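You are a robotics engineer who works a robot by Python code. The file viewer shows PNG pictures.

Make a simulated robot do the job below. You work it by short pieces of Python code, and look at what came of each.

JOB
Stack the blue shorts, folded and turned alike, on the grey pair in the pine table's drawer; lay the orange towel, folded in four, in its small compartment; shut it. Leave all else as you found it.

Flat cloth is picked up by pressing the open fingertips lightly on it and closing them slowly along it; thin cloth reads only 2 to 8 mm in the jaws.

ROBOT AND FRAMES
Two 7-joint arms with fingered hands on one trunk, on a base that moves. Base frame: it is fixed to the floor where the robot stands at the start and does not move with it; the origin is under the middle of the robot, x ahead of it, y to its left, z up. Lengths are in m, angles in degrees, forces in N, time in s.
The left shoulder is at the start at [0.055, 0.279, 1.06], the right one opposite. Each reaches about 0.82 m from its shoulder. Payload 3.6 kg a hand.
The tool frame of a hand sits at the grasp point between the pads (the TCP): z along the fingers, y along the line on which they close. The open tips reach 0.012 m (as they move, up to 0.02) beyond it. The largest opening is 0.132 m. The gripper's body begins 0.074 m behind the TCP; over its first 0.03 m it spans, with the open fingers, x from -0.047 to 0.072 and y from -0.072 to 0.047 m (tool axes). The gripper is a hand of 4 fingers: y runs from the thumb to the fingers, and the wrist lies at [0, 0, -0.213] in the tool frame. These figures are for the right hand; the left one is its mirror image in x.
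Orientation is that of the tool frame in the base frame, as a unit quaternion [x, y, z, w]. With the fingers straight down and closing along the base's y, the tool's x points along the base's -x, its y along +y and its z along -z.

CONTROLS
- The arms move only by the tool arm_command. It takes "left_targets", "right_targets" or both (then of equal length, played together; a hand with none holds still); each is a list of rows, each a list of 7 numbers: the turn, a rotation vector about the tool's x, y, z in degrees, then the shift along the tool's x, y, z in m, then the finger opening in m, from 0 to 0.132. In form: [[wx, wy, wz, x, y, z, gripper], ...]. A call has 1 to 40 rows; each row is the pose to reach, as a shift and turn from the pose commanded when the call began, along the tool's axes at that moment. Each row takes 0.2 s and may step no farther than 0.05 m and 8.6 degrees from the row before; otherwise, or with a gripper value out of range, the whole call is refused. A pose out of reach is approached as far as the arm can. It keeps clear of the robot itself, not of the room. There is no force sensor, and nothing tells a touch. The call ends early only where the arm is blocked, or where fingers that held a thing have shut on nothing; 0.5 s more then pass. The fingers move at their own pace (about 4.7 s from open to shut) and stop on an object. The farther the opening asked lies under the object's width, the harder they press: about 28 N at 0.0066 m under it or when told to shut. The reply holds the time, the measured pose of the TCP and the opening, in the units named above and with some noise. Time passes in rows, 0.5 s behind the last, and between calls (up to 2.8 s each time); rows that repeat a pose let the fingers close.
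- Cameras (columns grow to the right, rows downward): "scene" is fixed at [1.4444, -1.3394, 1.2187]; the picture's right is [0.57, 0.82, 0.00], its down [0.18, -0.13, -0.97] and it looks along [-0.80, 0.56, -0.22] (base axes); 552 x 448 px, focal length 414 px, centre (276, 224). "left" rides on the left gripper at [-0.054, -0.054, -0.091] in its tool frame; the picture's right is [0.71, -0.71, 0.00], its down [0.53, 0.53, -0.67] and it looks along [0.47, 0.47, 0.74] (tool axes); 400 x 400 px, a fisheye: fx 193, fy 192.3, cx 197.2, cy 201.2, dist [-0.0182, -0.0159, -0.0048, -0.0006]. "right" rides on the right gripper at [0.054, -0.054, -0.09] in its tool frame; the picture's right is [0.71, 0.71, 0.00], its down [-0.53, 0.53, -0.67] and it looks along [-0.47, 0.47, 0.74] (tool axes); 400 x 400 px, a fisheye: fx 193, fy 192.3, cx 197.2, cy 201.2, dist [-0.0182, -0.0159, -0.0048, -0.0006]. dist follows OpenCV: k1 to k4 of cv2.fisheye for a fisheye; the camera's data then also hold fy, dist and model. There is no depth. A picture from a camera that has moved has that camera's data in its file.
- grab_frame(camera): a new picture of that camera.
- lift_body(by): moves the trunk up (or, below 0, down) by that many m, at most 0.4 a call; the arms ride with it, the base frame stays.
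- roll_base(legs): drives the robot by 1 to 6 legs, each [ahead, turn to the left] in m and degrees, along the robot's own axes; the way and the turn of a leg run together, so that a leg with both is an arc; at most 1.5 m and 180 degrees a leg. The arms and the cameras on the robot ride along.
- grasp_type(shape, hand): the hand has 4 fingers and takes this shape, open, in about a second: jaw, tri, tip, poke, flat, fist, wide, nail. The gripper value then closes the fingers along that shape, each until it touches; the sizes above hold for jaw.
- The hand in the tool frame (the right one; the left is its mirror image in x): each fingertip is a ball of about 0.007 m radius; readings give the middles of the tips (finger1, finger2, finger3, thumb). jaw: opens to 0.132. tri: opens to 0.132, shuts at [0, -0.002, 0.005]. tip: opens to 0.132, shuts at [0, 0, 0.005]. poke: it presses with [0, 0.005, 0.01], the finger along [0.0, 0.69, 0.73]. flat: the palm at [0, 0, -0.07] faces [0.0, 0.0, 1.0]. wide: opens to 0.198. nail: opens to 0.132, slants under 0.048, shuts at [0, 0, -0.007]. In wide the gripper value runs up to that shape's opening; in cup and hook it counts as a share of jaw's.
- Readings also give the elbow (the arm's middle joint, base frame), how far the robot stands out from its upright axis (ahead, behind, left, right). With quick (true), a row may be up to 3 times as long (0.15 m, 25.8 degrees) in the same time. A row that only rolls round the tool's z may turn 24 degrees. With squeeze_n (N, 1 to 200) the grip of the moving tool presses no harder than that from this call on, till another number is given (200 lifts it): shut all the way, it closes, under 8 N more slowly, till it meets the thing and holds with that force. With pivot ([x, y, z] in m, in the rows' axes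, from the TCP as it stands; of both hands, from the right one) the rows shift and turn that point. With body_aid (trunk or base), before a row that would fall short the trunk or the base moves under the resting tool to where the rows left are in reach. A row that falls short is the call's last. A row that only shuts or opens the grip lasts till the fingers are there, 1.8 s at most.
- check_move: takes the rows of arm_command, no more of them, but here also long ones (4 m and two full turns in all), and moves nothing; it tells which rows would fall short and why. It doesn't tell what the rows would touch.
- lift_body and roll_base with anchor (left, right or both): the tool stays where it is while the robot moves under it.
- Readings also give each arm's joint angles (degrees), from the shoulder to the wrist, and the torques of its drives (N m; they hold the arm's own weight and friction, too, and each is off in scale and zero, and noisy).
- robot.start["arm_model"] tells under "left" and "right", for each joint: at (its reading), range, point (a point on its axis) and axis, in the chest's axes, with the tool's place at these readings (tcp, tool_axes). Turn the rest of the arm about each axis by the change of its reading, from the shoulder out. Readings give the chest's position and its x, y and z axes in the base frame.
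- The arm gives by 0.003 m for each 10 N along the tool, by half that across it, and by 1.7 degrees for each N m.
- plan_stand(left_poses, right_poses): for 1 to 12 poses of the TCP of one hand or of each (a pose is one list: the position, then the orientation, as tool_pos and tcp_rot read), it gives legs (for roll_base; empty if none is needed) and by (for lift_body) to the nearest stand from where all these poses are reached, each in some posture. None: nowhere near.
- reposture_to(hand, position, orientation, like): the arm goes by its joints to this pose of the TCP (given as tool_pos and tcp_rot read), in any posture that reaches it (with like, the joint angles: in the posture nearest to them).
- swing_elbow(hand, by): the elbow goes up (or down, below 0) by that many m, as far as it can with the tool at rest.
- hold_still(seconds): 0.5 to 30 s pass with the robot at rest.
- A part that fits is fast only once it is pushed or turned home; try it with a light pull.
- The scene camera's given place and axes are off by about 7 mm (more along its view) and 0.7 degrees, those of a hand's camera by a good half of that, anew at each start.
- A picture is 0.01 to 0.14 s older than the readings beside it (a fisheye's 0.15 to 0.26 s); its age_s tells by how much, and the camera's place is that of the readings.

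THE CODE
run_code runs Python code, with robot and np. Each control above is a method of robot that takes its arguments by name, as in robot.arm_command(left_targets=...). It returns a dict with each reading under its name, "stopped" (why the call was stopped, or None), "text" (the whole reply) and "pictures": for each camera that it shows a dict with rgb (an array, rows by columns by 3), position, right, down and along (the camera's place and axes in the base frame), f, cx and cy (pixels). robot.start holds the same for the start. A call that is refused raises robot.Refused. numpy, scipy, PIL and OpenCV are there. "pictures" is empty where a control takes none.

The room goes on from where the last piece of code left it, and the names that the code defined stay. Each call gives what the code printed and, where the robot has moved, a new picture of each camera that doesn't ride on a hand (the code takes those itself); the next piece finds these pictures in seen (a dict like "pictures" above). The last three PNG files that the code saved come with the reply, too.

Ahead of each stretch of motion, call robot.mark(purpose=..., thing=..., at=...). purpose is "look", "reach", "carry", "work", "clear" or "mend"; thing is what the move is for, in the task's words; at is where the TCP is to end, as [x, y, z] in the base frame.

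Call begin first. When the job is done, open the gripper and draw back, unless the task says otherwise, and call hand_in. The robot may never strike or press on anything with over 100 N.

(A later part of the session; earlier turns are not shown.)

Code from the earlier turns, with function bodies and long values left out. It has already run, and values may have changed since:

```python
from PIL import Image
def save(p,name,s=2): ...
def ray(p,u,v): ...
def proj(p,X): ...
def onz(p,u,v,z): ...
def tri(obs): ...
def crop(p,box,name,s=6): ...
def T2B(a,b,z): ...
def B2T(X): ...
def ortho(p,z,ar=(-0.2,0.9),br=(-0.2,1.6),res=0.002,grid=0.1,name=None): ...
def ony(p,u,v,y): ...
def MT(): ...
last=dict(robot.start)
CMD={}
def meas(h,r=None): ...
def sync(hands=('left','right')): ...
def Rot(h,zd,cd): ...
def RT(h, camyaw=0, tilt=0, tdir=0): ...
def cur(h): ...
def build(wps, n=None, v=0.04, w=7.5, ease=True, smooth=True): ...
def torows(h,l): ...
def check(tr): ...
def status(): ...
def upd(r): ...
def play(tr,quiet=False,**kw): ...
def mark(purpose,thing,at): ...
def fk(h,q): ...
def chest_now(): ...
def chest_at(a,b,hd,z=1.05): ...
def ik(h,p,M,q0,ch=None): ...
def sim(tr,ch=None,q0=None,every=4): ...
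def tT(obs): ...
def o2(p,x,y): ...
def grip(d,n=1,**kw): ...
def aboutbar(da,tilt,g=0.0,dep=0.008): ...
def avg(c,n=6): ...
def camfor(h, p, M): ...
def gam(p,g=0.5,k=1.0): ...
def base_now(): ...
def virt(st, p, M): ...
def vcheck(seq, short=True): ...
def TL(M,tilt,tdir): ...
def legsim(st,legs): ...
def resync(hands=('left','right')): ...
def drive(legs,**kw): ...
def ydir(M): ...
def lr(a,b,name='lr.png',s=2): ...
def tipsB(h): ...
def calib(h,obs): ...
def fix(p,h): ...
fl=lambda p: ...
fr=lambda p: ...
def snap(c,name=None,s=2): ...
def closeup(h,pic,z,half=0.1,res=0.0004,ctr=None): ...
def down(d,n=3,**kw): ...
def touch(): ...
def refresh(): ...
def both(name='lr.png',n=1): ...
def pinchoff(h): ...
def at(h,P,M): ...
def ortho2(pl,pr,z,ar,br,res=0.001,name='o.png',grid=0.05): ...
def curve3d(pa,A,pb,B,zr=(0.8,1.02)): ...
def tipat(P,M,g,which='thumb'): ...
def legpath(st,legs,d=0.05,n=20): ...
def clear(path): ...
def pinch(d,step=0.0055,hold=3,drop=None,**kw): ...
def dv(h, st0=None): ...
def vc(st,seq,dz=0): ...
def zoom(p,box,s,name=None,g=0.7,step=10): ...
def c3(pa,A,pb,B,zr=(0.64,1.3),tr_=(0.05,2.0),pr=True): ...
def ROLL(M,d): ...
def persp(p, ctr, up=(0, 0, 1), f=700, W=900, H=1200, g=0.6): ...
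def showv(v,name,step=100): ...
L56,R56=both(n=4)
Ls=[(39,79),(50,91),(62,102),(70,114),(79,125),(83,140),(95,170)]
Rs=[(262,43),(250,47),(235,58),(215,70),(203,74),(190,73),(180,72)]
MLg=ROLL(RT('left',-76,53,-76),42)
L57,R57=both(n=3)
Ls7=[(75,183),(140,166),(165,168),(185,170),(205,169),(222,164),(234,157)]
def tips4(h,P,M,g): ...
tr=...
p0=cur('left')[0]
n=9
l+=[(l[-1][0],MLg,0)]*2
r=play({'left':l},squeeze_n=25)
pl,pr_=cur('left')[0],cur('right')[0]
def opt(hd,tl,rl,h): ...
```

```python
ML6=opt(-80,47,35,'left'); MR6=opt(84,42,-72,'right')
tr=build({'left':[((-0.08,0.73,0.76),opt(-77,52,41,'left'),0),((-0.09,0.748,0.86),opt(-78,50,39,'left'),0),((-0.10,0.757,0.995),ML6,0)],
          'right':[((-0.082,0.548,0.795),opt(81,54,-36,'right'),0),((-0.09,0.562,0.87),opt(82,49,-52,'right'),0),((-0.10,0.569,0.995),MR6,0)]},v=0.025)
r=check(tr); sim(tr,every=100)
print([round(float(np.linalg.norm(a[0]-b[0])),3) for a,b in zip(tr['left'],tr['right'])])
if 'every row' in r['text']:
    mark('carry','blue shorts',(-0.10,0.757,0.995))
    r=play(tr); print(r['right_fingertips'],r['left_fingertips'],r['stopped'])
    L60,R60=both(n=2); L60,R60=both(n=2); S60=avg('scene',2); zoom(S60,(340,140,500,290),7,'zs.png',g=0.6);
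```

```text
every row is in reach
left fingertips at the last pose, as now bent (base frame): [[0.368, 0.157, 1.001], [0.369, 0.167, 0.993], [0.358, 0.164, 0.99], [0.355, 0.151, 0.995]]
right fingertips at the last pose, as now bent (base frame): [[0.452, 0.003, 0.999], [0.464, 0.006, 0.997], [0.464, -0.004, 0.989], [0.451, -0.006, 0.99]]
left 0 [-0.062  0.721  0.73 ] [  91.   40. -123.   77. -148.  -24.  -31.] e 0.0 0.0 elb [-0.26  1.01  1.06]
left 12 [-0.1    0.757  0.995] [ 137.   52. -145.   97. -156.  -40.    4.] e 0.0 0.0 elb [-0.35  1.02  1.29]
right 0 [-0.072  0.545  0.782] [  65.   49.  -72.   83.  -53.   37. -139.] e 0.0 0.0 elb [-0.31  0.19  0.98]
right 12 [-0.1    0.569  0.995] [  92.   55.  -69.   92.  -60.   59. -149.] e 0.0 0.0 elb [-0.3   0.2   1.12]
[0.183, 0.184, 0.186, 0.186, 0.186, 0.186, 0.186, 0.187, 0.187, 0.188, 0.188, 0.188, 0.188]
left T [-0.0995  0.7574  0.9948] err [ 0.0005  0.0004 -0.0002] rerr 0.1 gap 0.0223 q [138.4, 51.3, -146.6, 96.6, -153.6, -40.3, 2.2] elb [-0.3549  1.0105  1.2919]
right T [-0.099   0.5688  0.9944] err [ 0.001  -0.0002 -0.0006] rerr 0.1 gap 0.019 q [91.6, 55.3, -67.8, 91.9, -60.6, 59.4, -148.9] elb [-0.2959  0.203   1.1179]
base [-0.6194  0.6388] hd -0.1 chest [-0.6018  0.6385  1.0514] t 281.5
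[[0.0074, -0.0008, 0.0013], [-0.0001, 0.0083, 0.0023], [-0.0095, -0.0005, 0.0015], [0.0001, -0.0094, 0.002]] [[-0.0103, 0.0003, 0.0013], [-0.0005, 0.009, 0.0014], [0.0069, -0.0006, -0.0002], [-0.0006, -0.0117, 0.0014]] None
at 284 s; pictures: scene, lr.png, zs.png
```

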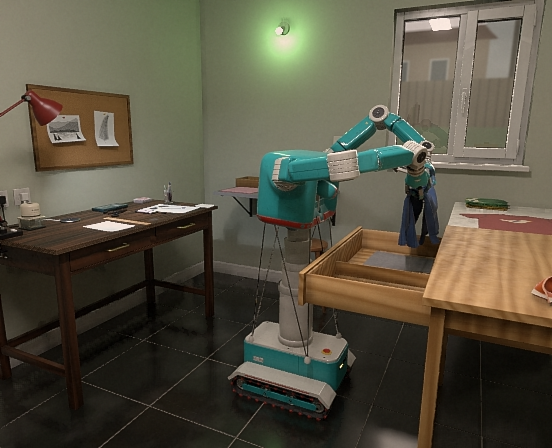

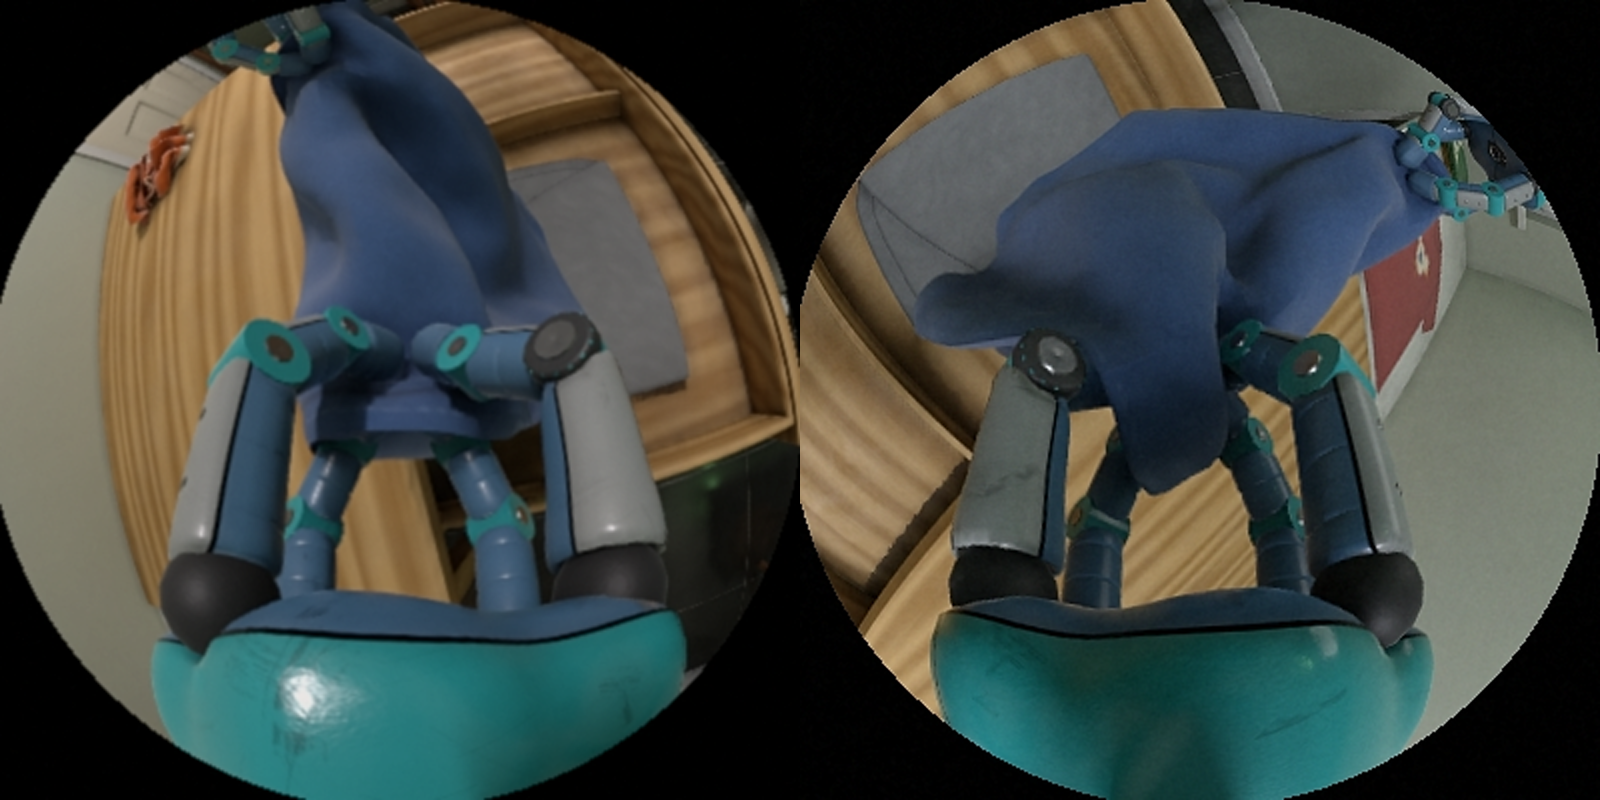

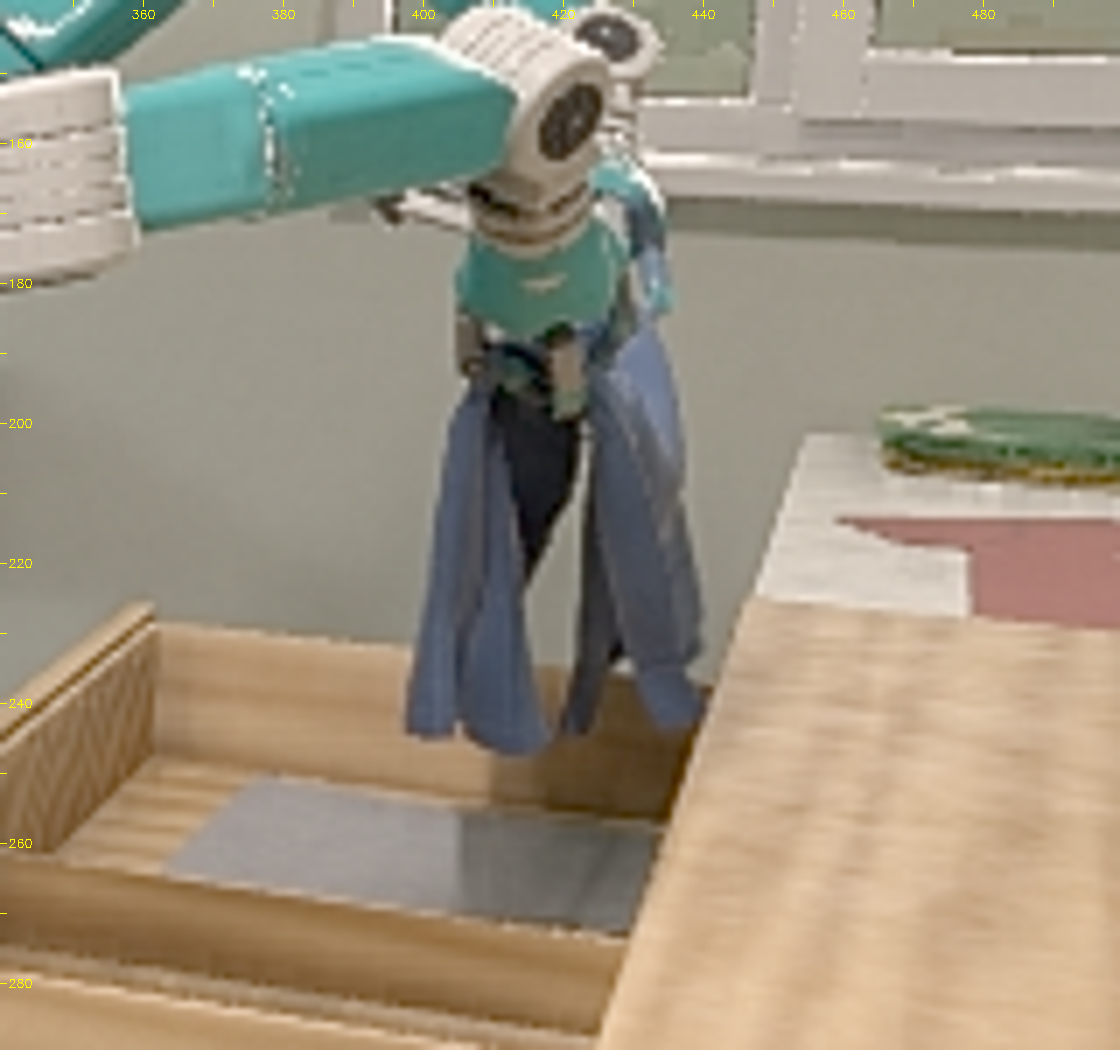

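```python
L60,R60=both(n=4); S60=avg('scene',4)
a=ortho(gam(L60,0.6),0.672,ar=(-0.42,0.05),br=(0.40,0.92),res=0.0008,grid=0.05)
b=ortho(gam(R60,0.6),0.672,ar=(-0.42,0.05),br=(0.40,0.92),res=0.0008,grid=0.05)
Image.fromarray(np.hstack([a,b])).save('o.png')
zoom(S60,(385,170,450,260),12,'zs.png',g=0.55)
for uv,b_ in [((398,245),0.6),((404,245),0.6),((407,245),0.55),((417,246),0.55),((421,244),0.6),((435,243),0.55),((440,241),0.6),((428,234),0.72)]:
    d=ray(S60,*uv); C=S60['position']; t=(b_-B2T(C)[1])/(MT().T@d)[1]; print(uv,np.round(B2T(C+t*d),3))
```

```text
(398, 245) [-0.152  0.6    0.76 ]
(404, 245) [-0.129  0.6    0.763]
(407, 245) [-0.112  0.55   0.778]
(417, 246) [-0.074  0.55   0.778]
(421, 244) [-0.064  0.6    0.775]
(435, 243) [-0.01   0.55   0.798]
(440, 241) [0.005 0.6   0.795]
(428, 234) [-0.049  0.72   0.79 ]
at 286 s; pictures: lr.png, o.png, zs.png
```

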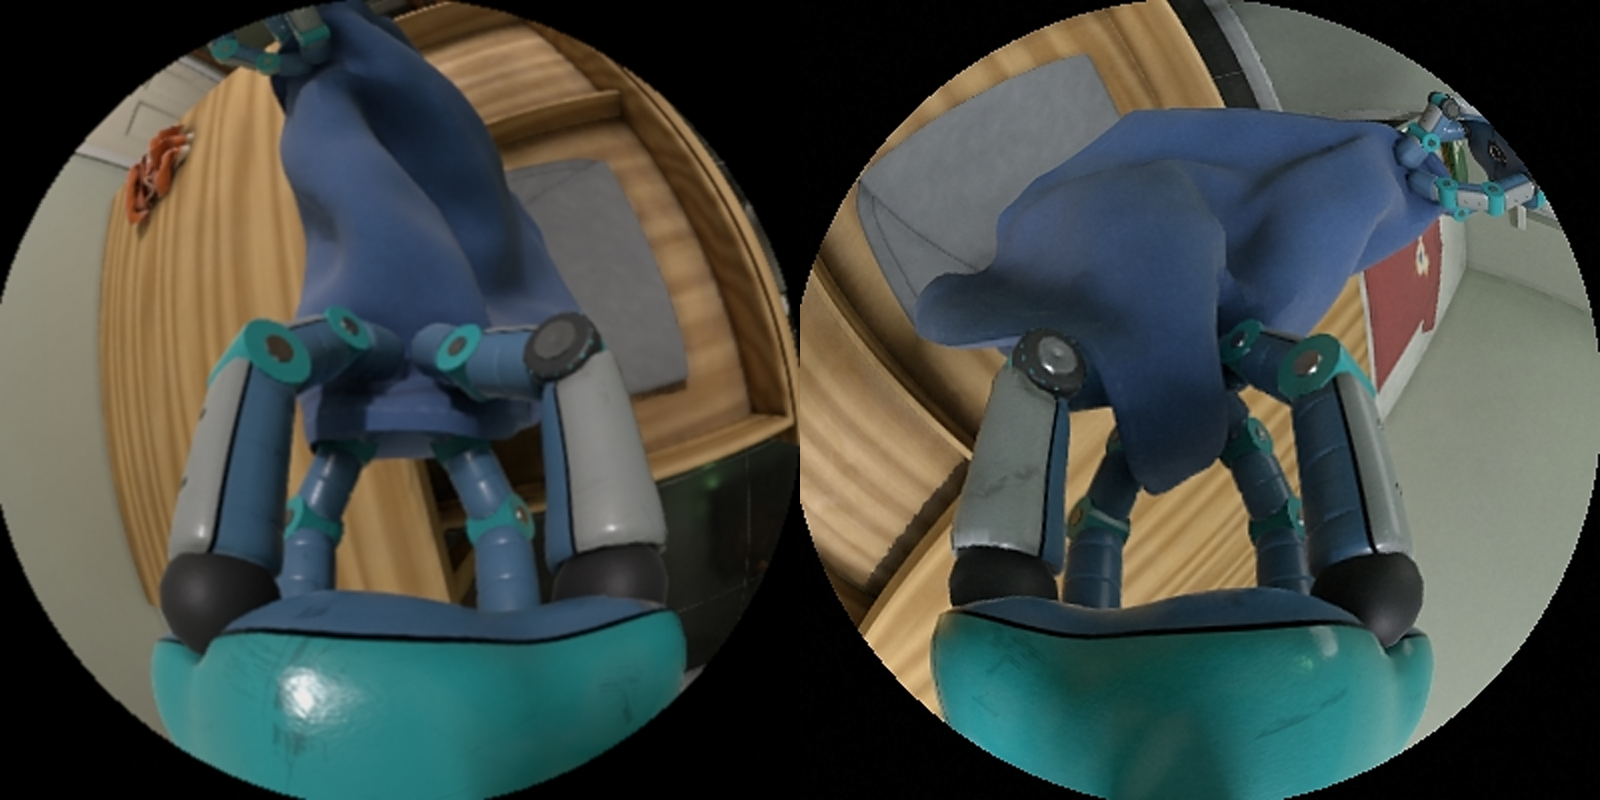

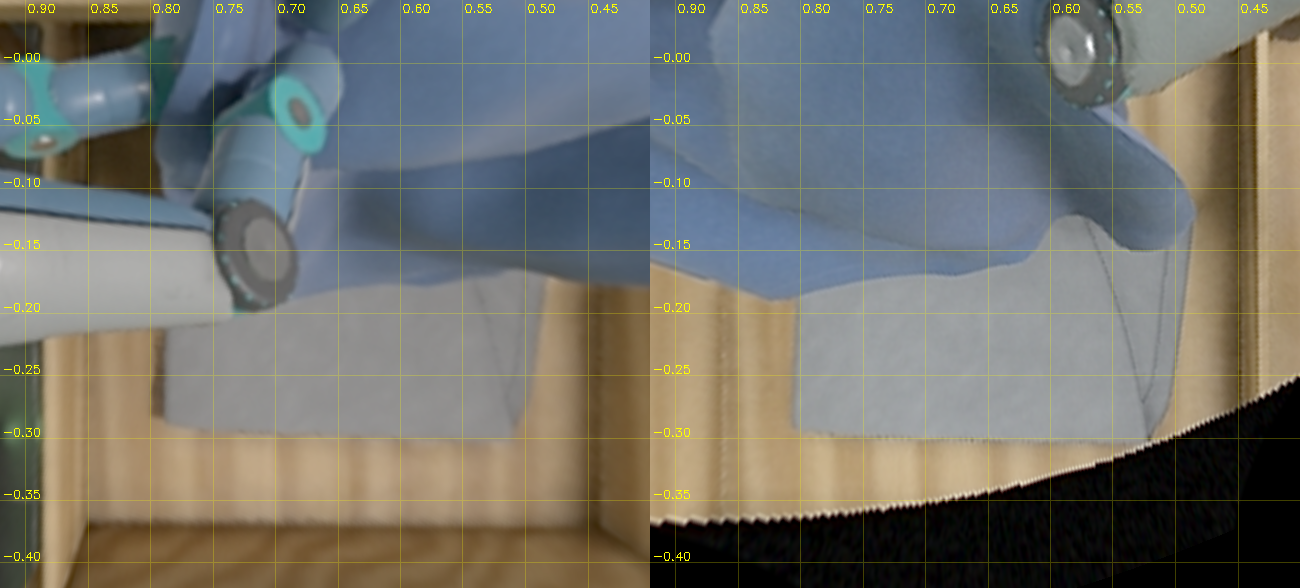

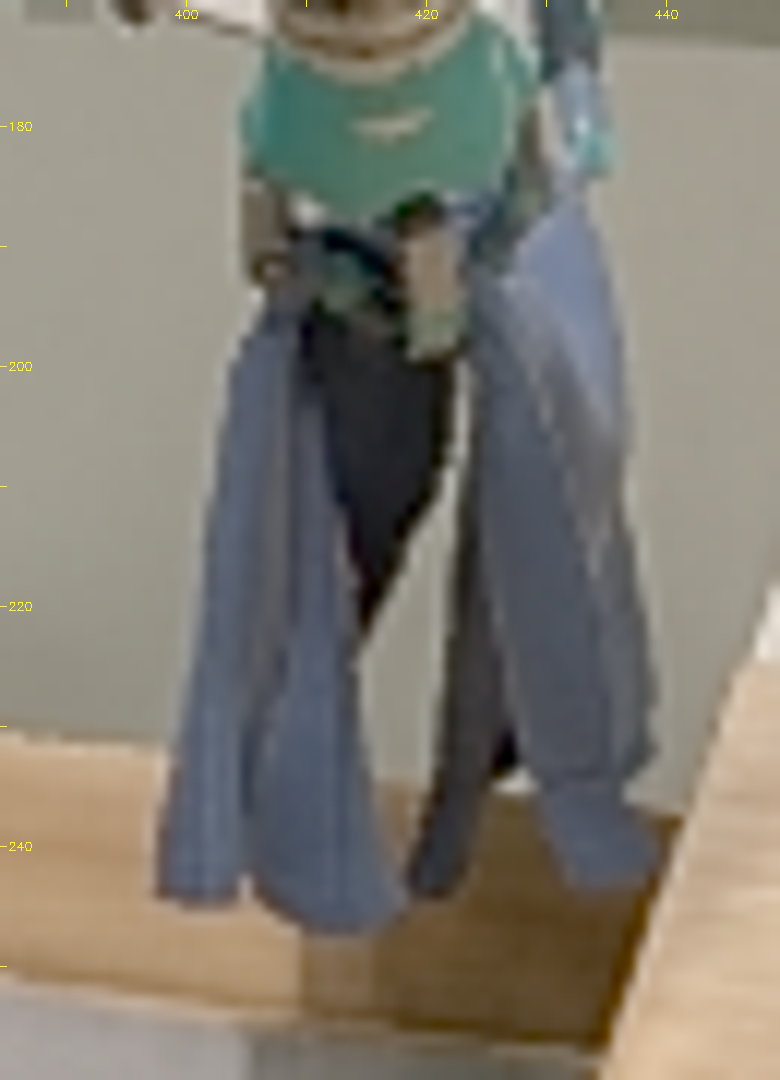

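```python
ML7=opt(-81,45,35,'left'); MR7=opt(84,41,-74,'right')
tq0=np.array(last['right_joint torques'])
tr=build({'left':[((-0.125,0.765,0.985),ML6,0),((-0.12,0.767,0.95),ML7,0),((-0.075,0.767,0.935),ML7,0)],
          'right':[((-0.125,0.563,0.985),MR6,0),((-0.12,0.562,0.95),MR7,0),((-0.075,0.562,0.935),MR7,0)]},v=0.014)
r=check(tr)
if 'every row' in r['text']:
    mark('carry','blue shorts',(-0.285,0.767,0.705))
    r=play(tr); print(r['right_fingertips'],r['left_fingertips'],r['stopped'],tq0,r['right_joint torques'])
    L61,R61=both(n=2); L61,R61=both(n=2); S61=avg('scene',3); zoom(S61,(385,180,450,275),11,'zs.png',g=0.55);
```

```text
every row is in reach
left fingertips at the last pose, as now bent (base frame): [[0.385, 0.178, 0.941], [0.385, 0.189, 0.933], [0.374, 0.186, 0.93], [0.371, 0.173, 0.935]]
right fingertips at the last pose, as now bent (base frame): [[0.477, 0.01, 0.939], [0.488, 0.013, 0.936], [0.489, 0.003, 0.929], [0.476, 0.0, 0.93]]
left T [-0.0743  0.7668  0.9339] err [ 0.0007 -0.0002 -0.0011] rerr 0.2 gap 0.0223 q [128.2, 48.3, -144.1, 90.0, -154.9, -40.0, -1.7] elb [-0.319   1.0066  1.2509]
right T [-0.0748  0.5623  0.9339] err [ 0.0002  0.0003 -0.0011] rerr 0.3 gap 0.019 q [86.5, 51.8, -69.8, 86.7, -63.0, 57.4, -156.7] elb [-0.2872  0.2116  1.0861]
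base [-0.6194  0.6388] hd -0.1 chest [-0.6018  0.6383  1.0508] t 288.5
[[0.0074, -0.0008, 0.0013], [-0.0001, 0.0083, 0.0023], [-0.0095, -0.0005, 0.0015], [0.0001, -0.0094, 0.002]] [[-0.0103, 0.0003, 0.0013], [-0.0005, 0.009, 0.0014], [0.0069, -0.0006, -0.0002], [-0.0006, -0.0117, 0.0014]] None [17.97  5.27  5.94 -1.25  0.5  -0.46  0.07] [20.23, 7.22, 5.69, -0.29, 0.21, -0.27, 0.1]
at 291 s; pictures: scene, lr.png, zs.png
```

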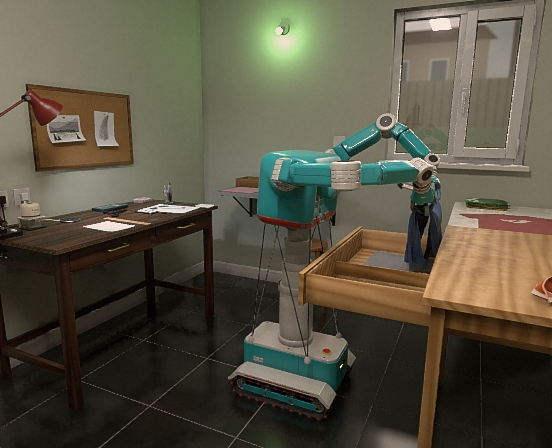

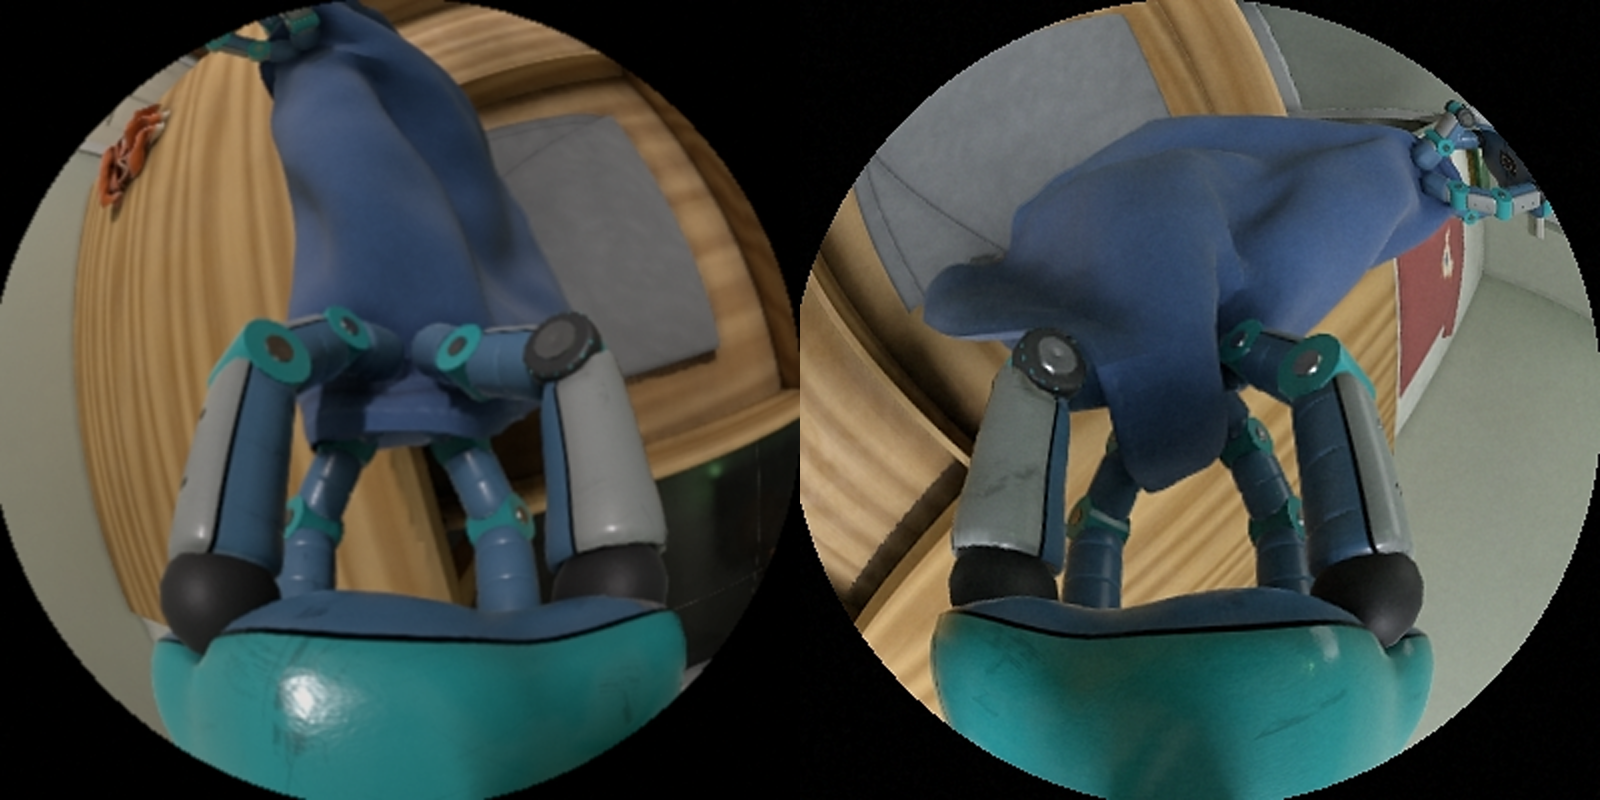

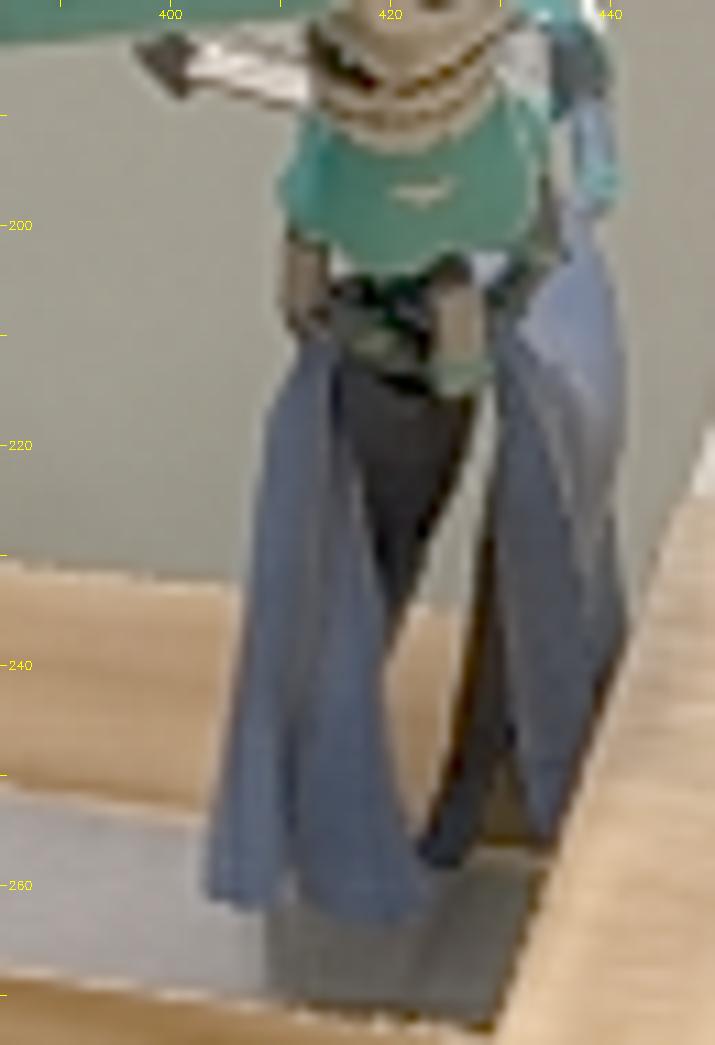

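```python
tr=build({'left':[((-0.048,0.772,0.932),ML7,0)],'right':[((-0.048,0.551,0.932),MR7,0)]},v=0.01)
r=play(tr); print(r['right_fingertips'],r['left_fingertips'],r['stopped'],r['right_joint torques'])
L62,R62=both(n=2); L62,R62=both(n=2); S62=avg('scene',3); zoom(S62,(385,180,450,275),11,'zs.png',g=0.55);
```

```text
left T [-0.0475  0.7691  0.932 ] err [ 0.0005 -0.0029  0.    ] rerr 0.4 gap 0.0217 q [124.8, 45.6, -143.6, 81.8, -154.9, -44.5, -0.7] elb [-0.3055  0.9961  1.236 ]
right T [-0.0476  0.5543  0.9312] err [ 0.0004  0.0033 -0.0008] rerr 0.4 gap 0.019 q [86.0, 48.8, -68.6, 78.3, -61.3, 60.6, -162.6] elb [-0.281   0.2243  1.0791]
base [-0.6194  0.6388] hd -0.1 chest [-0.6015  0.6384  1.051 ] t 294.4
[[0.0074, -0.0008, 0.0013], [0.0009, 0.0089, 0.0016], [-0.0095, -0.0005, 0.0015], [0.0001, -0.0094, 0.002]] [[-0.0103, 0.0003, 0.0013], [-0.0005, 0.009, 0.0014], [0.0069, -0.0006, -0.0002], [-0.0006, -0.0117, 0.0014]] None [18.89, 10.69, 4.24, -1.17, -0.66, 0.39, 0.05]
at 295 s; pictures: scene, lr.png, zs.png
```

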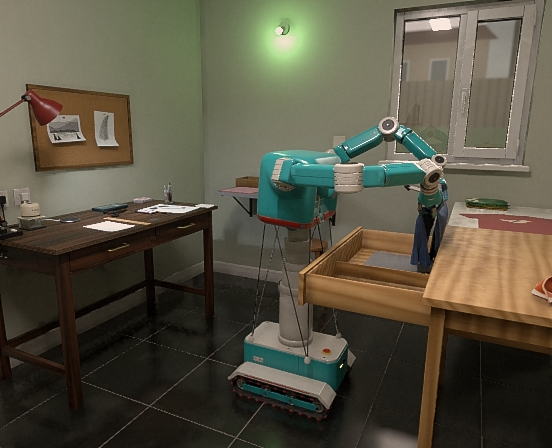

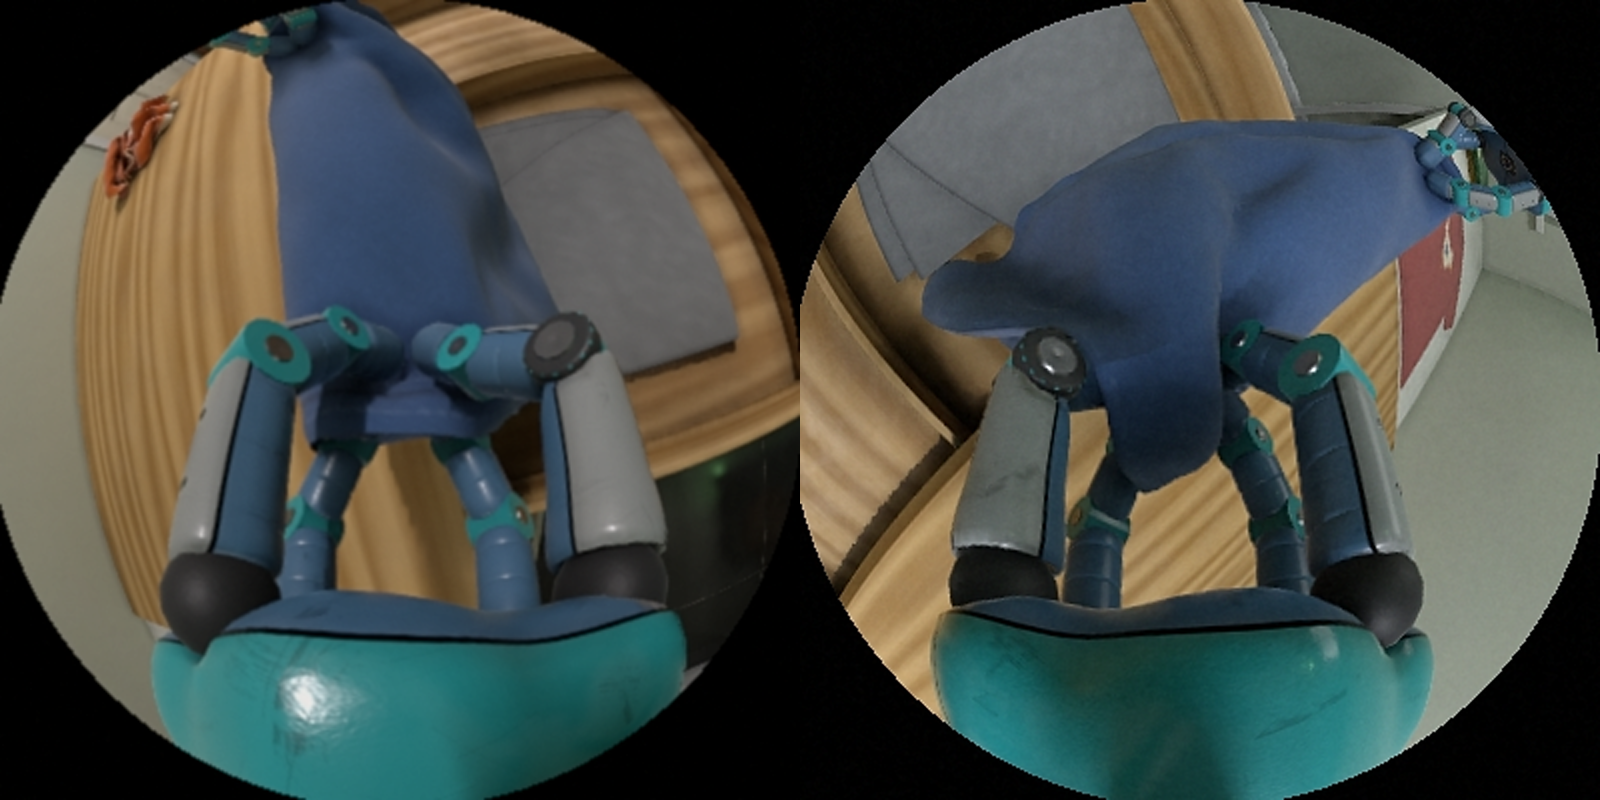

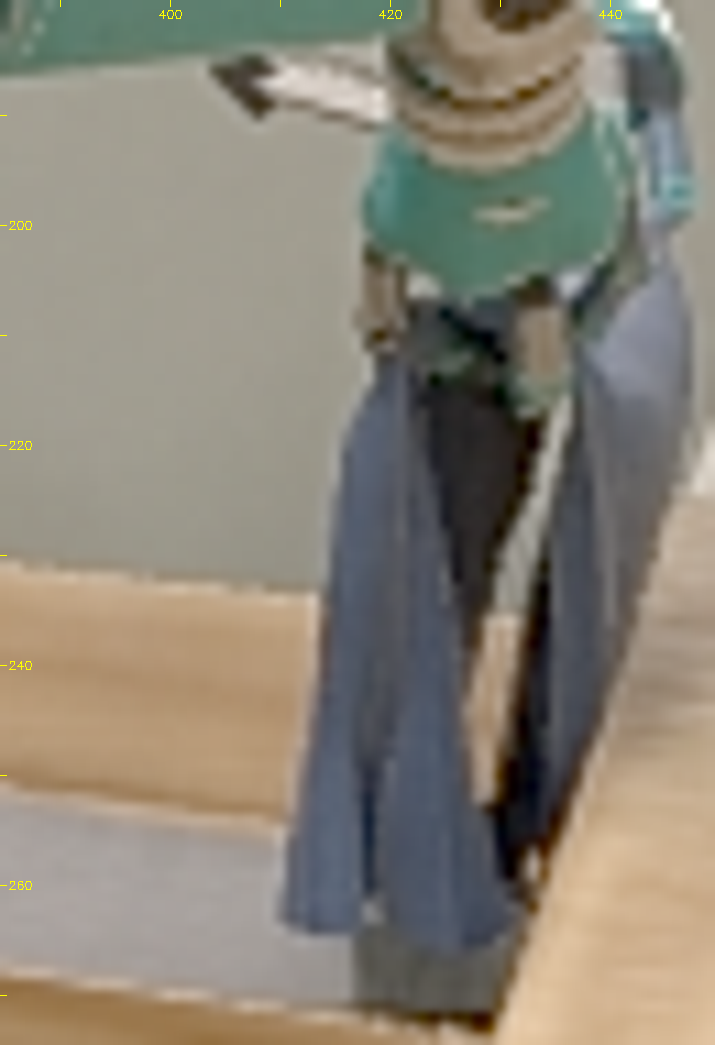

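```python
bl,br=0.769,0.558
path=[(-0.05,0.905),(-0.095,0.868),(-0.18,0.792),(-0.25,0.735),(-0.283,0.708)]
fl=[0,0.15,0.5,0.85,1]
WL=[((a,bl,z),opt(-81-4*f,45-10*f,35+12*f,'left'),0) for (a,z),f in zip(path,fl)]
WR=[((a,br,z),opt(84+1*f,41-6*f,-74-26*f,'right'),0) for (a,z),f in zip(path,fl)]
tr=build({'left':WL,'right':WR},v=0.02)
r=check(tr); sim(tr,every=6)
if 'every row' in r['text']:
    r=play(tr); print(r['right_fingertips'],r['left_fingertips'],r['stopped'])
    L63,R63=both(n=1); L63,R63=both(n=2); S63=avg('scene',3); zoom(S63,(340,190,460,290),9,'zs.png',g=0.55);
```

```text
every row is in reach
left fingertips at the last pose, as now bent (base frame): [[0.204, 0.07, 0.712], [0.206, 0.083, 0.707], [0.195, 0.083, 0.704], [0.189, 0.071, 0.706]]
right fingertips at the last pose, as now bent (base frame): [[0.298, -0.102, 0.709], [0.308, -0.094, 0.71], [0.314, -0.103, 0.704], [0.303, -0.11, 0.701]]
left 0 [-0.048  0.771  0.924] [ 124.   45. -144.   82. -155.  -44.   -1.] e 0.0 0.0 elb [-0.3   1.    1.23]
left 6 [-0.12   0.769  0.846] [ 119.   50. -141.  100. -156.  -26.  -13.] e 0.0 0.0 elb [-0.3   1.02  1.21]
left 12 [-0.205  0.769  0.771] [ 109.   54. -135.  116. -160.   -7.  -25.] e 0.0 0.0 elb [-0.3   1.05  1.17]
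left 18 [-0.283  0.769  0.708] [  95.   54. -129.  125. -162.   11.  -37.] e 0.0 0.0 elb [-0.29  1.07  1.11]
right 0 [-0.048  0.554  0.924] [  85.   49.  -69.   78.  -62.   60. -163.] e 0.0 0.0 elb [-0.28  0.22  1.08]
right 6 [-0.12   0.558  0.846] [  78.   54.  -74.   98.  -73.   48. -159.] e 0.0 0.0 elb [-0.3   0.19  1.05]
right 12 [-0.205  0.558  0.771] [  72.   56.  -82.  115.  -94.   38. -151.] e 0.0 0.0 elb [-0.32  0.17  1.02]
right 18 [-0.283  0.558  0.708] [  63.   54.  -87.  124. -121.   39. -142.] e 0.0 0.0 elb [-0.33  0.17  0.98]
left T [-0.2823  0.7681  0.7098] err [ 0.0007 -0.0009  0.0018] rerr 0.3 gap 0.0215 q [89.9, 57.9, -121.9, 125.8, -137.4, 13.6, -63.7] elb [-0.3061  1.0954  1.089 ]
right T [-0.2821  0.5597  0.7083] err [0.0009 0.0017 0.0003] rerr 0.3 gap 0.019 q [64.5, 54.3, -88.4, 124.3, -121.1, 37.4, -140.1] elb [-0.3294  0.1682  0.9828]
base [-0.6194  0.6388] hd -0.1 chest [-0.602   0.6381  1.0515] t 299.8
[[0.0074, -0.0008, 0.0013], [0.0009, 0.0089, 0.0016], [-0.0081, -0.0003, 0.0001], [0.0001, -0.0094, 0.002]] [[-0.0103, 0.0003, 0.0013], [-0.0005, 0.009, 0.0014], [0.0078, 0.0, -0.0003], [-0.0006, -0.0117, 0.0014]] None
at 300 s; pictures: scene, lr.png, zs.png
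```

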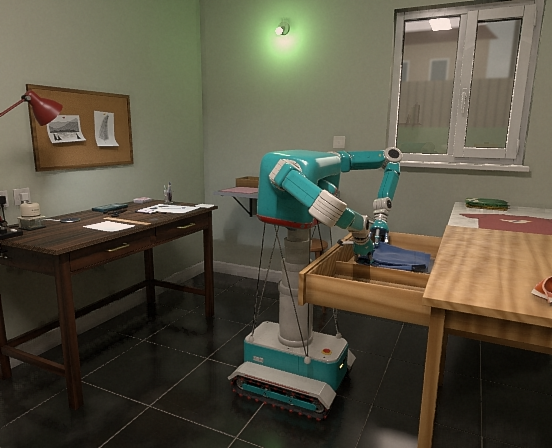

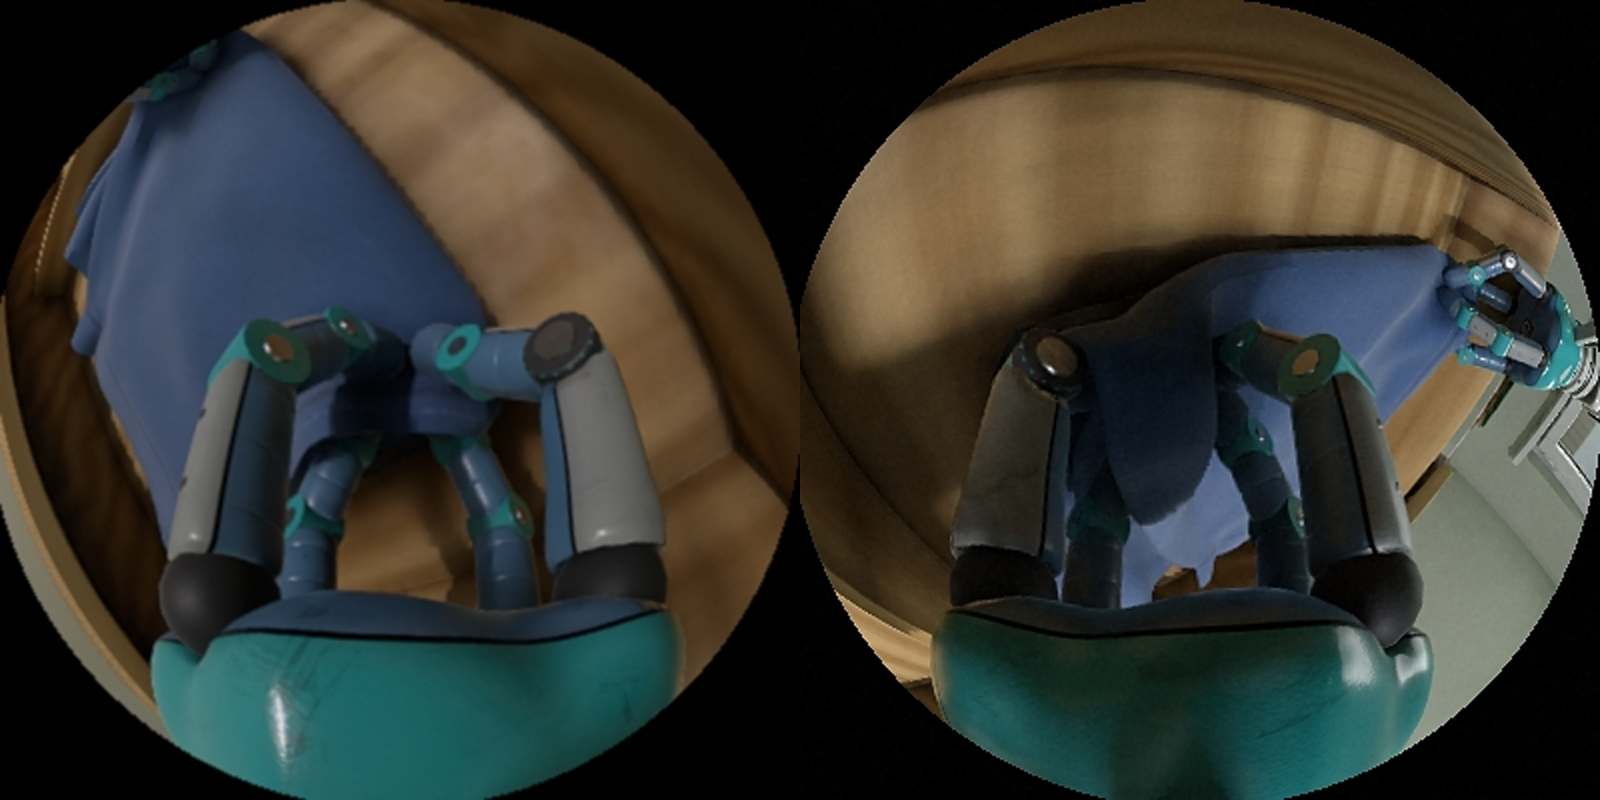

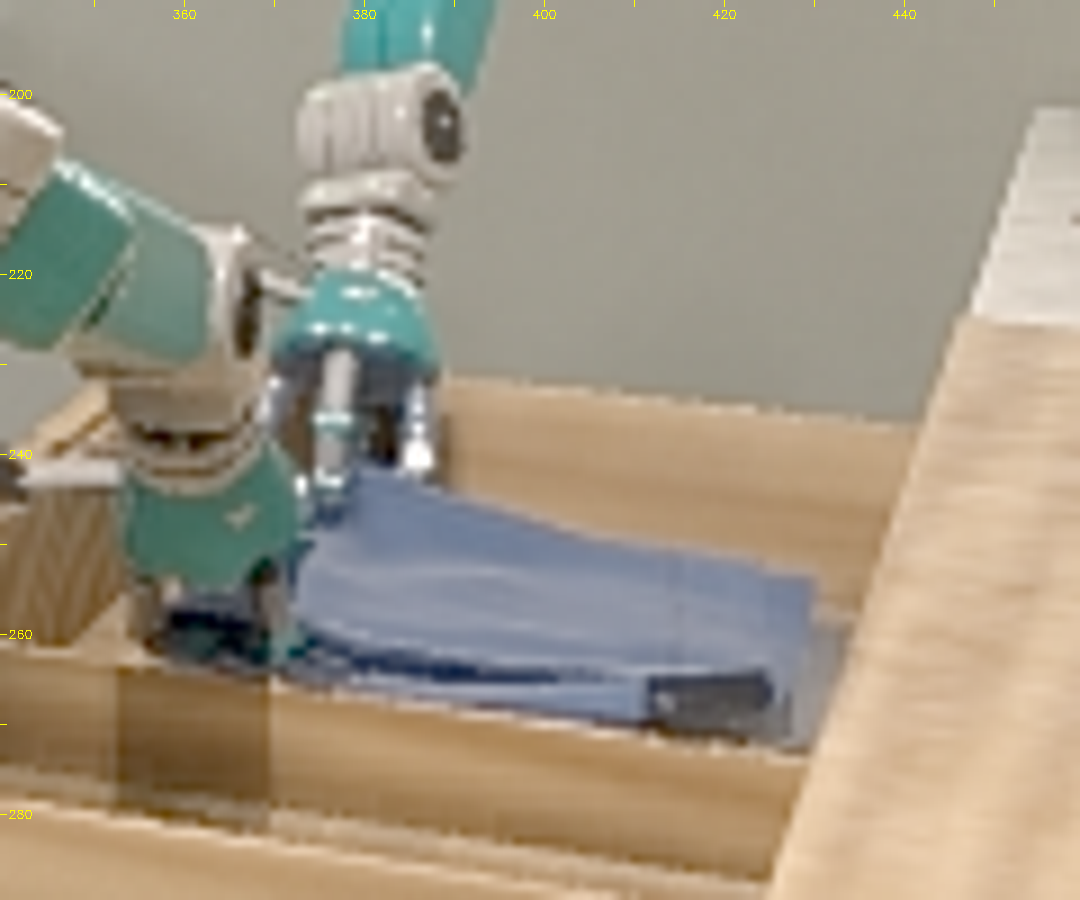

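```python
a=ortho(gam(L63,0.6),0.695,ar=(-0.42,0.05),br=(0.40,0.92),res=0.0008,grid=0.05)
b=ortho(gam(R63,0.6),0.695,ar=(-0.42,0.05),br=(0.40,0.92),res=0.0008,grid=0.05)
Image.fromarray(np.hstack([a,b])).save('o.png')
for uv,z in [((429.5,253.5),0.705),((425,265),0.705),((412,265),0.70),((412,270),0.69),((427,271),0.67)]:
    print(uv,np.round(B2T(onz(S63,*uv,z)),3))
```

```text
(429.5, 253.5) [-0.037  0.722  0.705]
(425, 265) [-0.04   0.553  0.705]
(412, 265) [-0.087  0.547  0.7  ]
(412, 270) [-0.083  0.516  0.69 ]
(427, 271) [-0.033  0.588  0.67 ]
at 300 s; pictures: o.png
```

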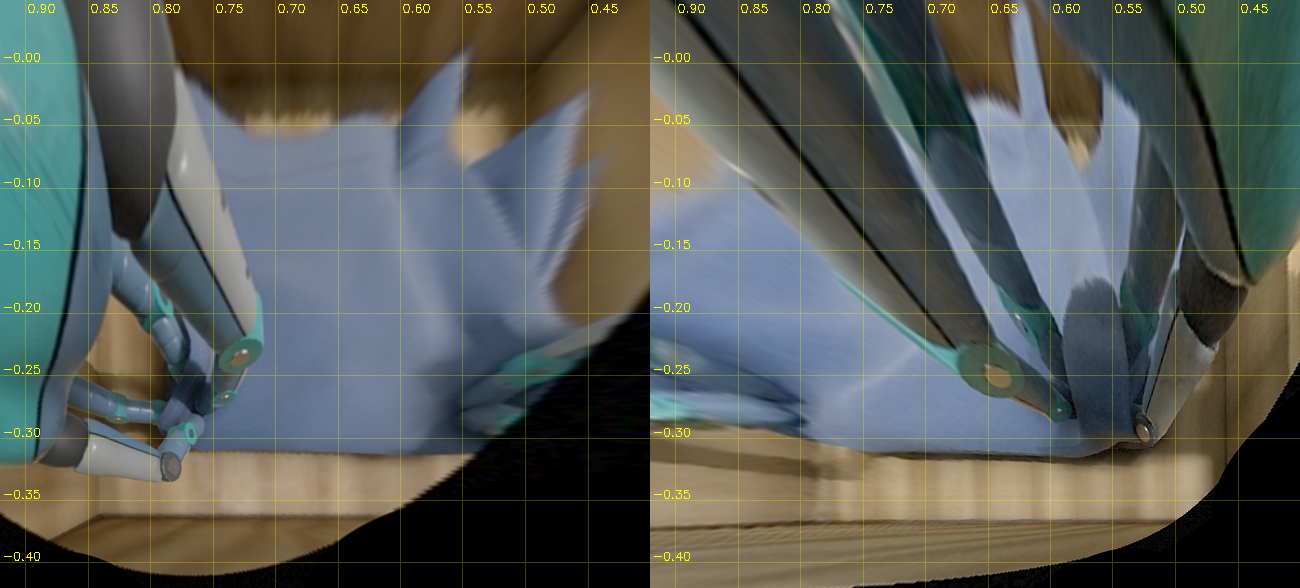

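```python
pl,Ml,_=cur('left'); pr_,Mr,_=cur('right')
def seq(p,M,s,M2):
    l=[(p+[0.003,-0.001*s,-0.001],M,0.012),(p+[0.006,-0.002*s,-0.001],M,0.02),(p+[0.008,-0.002*s,0],M,0.026),(p+[0.008,0,0.001],M,0.032),(p+[0.008,0.005*s,0.002],M,0.037)]
    return l
A=seq(pl,Ml,1,None); B=seq(pr_,Mr,-1,None)
CM={h:list(CMD[h]) for h in CMD}
CMD['left']=[T2B(*A[-1][0]),MT()@Ml,0.037]; CMD['right']=[T2B(*B[-1][0]),MT()@Mr,0.037]
Ml2=opt(-85,26,40,'left'); Mr2=opt(85,30,-90,'right')
tr=build({'left':[(pl+[0.008,0.028,0.018],opt(-85,29,46,'left'),0.04),(pl+[0.008,0.045,0.055],Ml2,0.04),((-0.23,0.82,0.87),opt(-80,35,15,'left'),0.04)],
          'right':[(pr_+[0.008,-0.036,0.014],Mr,0.04),(pr_+[0.008,-0.062,0.05],Mr2,0.04),((-0.21,0.46,0.85),opt(80,35,-35,'right'),0.04)]},v=0.02)
for h in CM: CMD[h]=CM[h]
tr={'left':A+tr['left'],'right':B+tr['right']}
r=check(tr)
if 'every row' in r['text']:
    mark('clear','blue shorts',(-0.23,0.82,0.87))
    r=play(tr); print(r['stopped'])
    L64,R64=both(n=1); L64,R64=both(n=3); S64=avg('scene',3); zoom(S64,(340,190,460,290),9,'zs.png',g=0.55)
    a=ortho(gam(L64,0.6),0.695,ar=(-0.42,0.05),br=(0.40,0.92),res=0.0008,grid=0.05)
    b=ortho(gam(R64,0.6),0.695,ar=(-0.42,0.05),br=(0.40,0.92),res=0.0008,grid=0.05)
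    Image.fromarray(np.hstack([a,b])).save('o.png')
```

```text
every row is in reach
left fingertips at the last pose, as now bent (base frame): [[0.227, 0.147, 0.874], [0.222, 0.157, 0.866], [0.211, 0.151, 0.866], [0.214, 0.138, 0.872]]
right fingertips at the last pose, as now bent (base frame): [[0.418, -0.143, 0.853], [0.427, -0.148, 0.847], [0.42, -0.157, 0.844], [0.409, -0.152, 0.849]]
left T [-0.2295  0.8203  0.8703] err [0.0005 0.0003 0.0003] rerr 0.3 gap 0.0396 q [113.3, 78.7, -120.1, 128.5, -60.8, 26.9, -94.2] elb [-0.3902  1.1475  1.193 ]
right T [-0.2099  0.4601  0.8501] err [0.0001 0.0001 0.0001] rerr 0.2 gap 0.0403 q [77.9, 77.7, -79.5, 124.0, -76.9, 43.2, -104.4] elb [-0.3843  0.1043  1.097 ]
base [-0.6194  0.6388] hd -0.1 chest [-0.6021  0.6383  1.0515] t 304.4
None
at 304 s; pictures: scene, lr.png, zs.png, o.png
```

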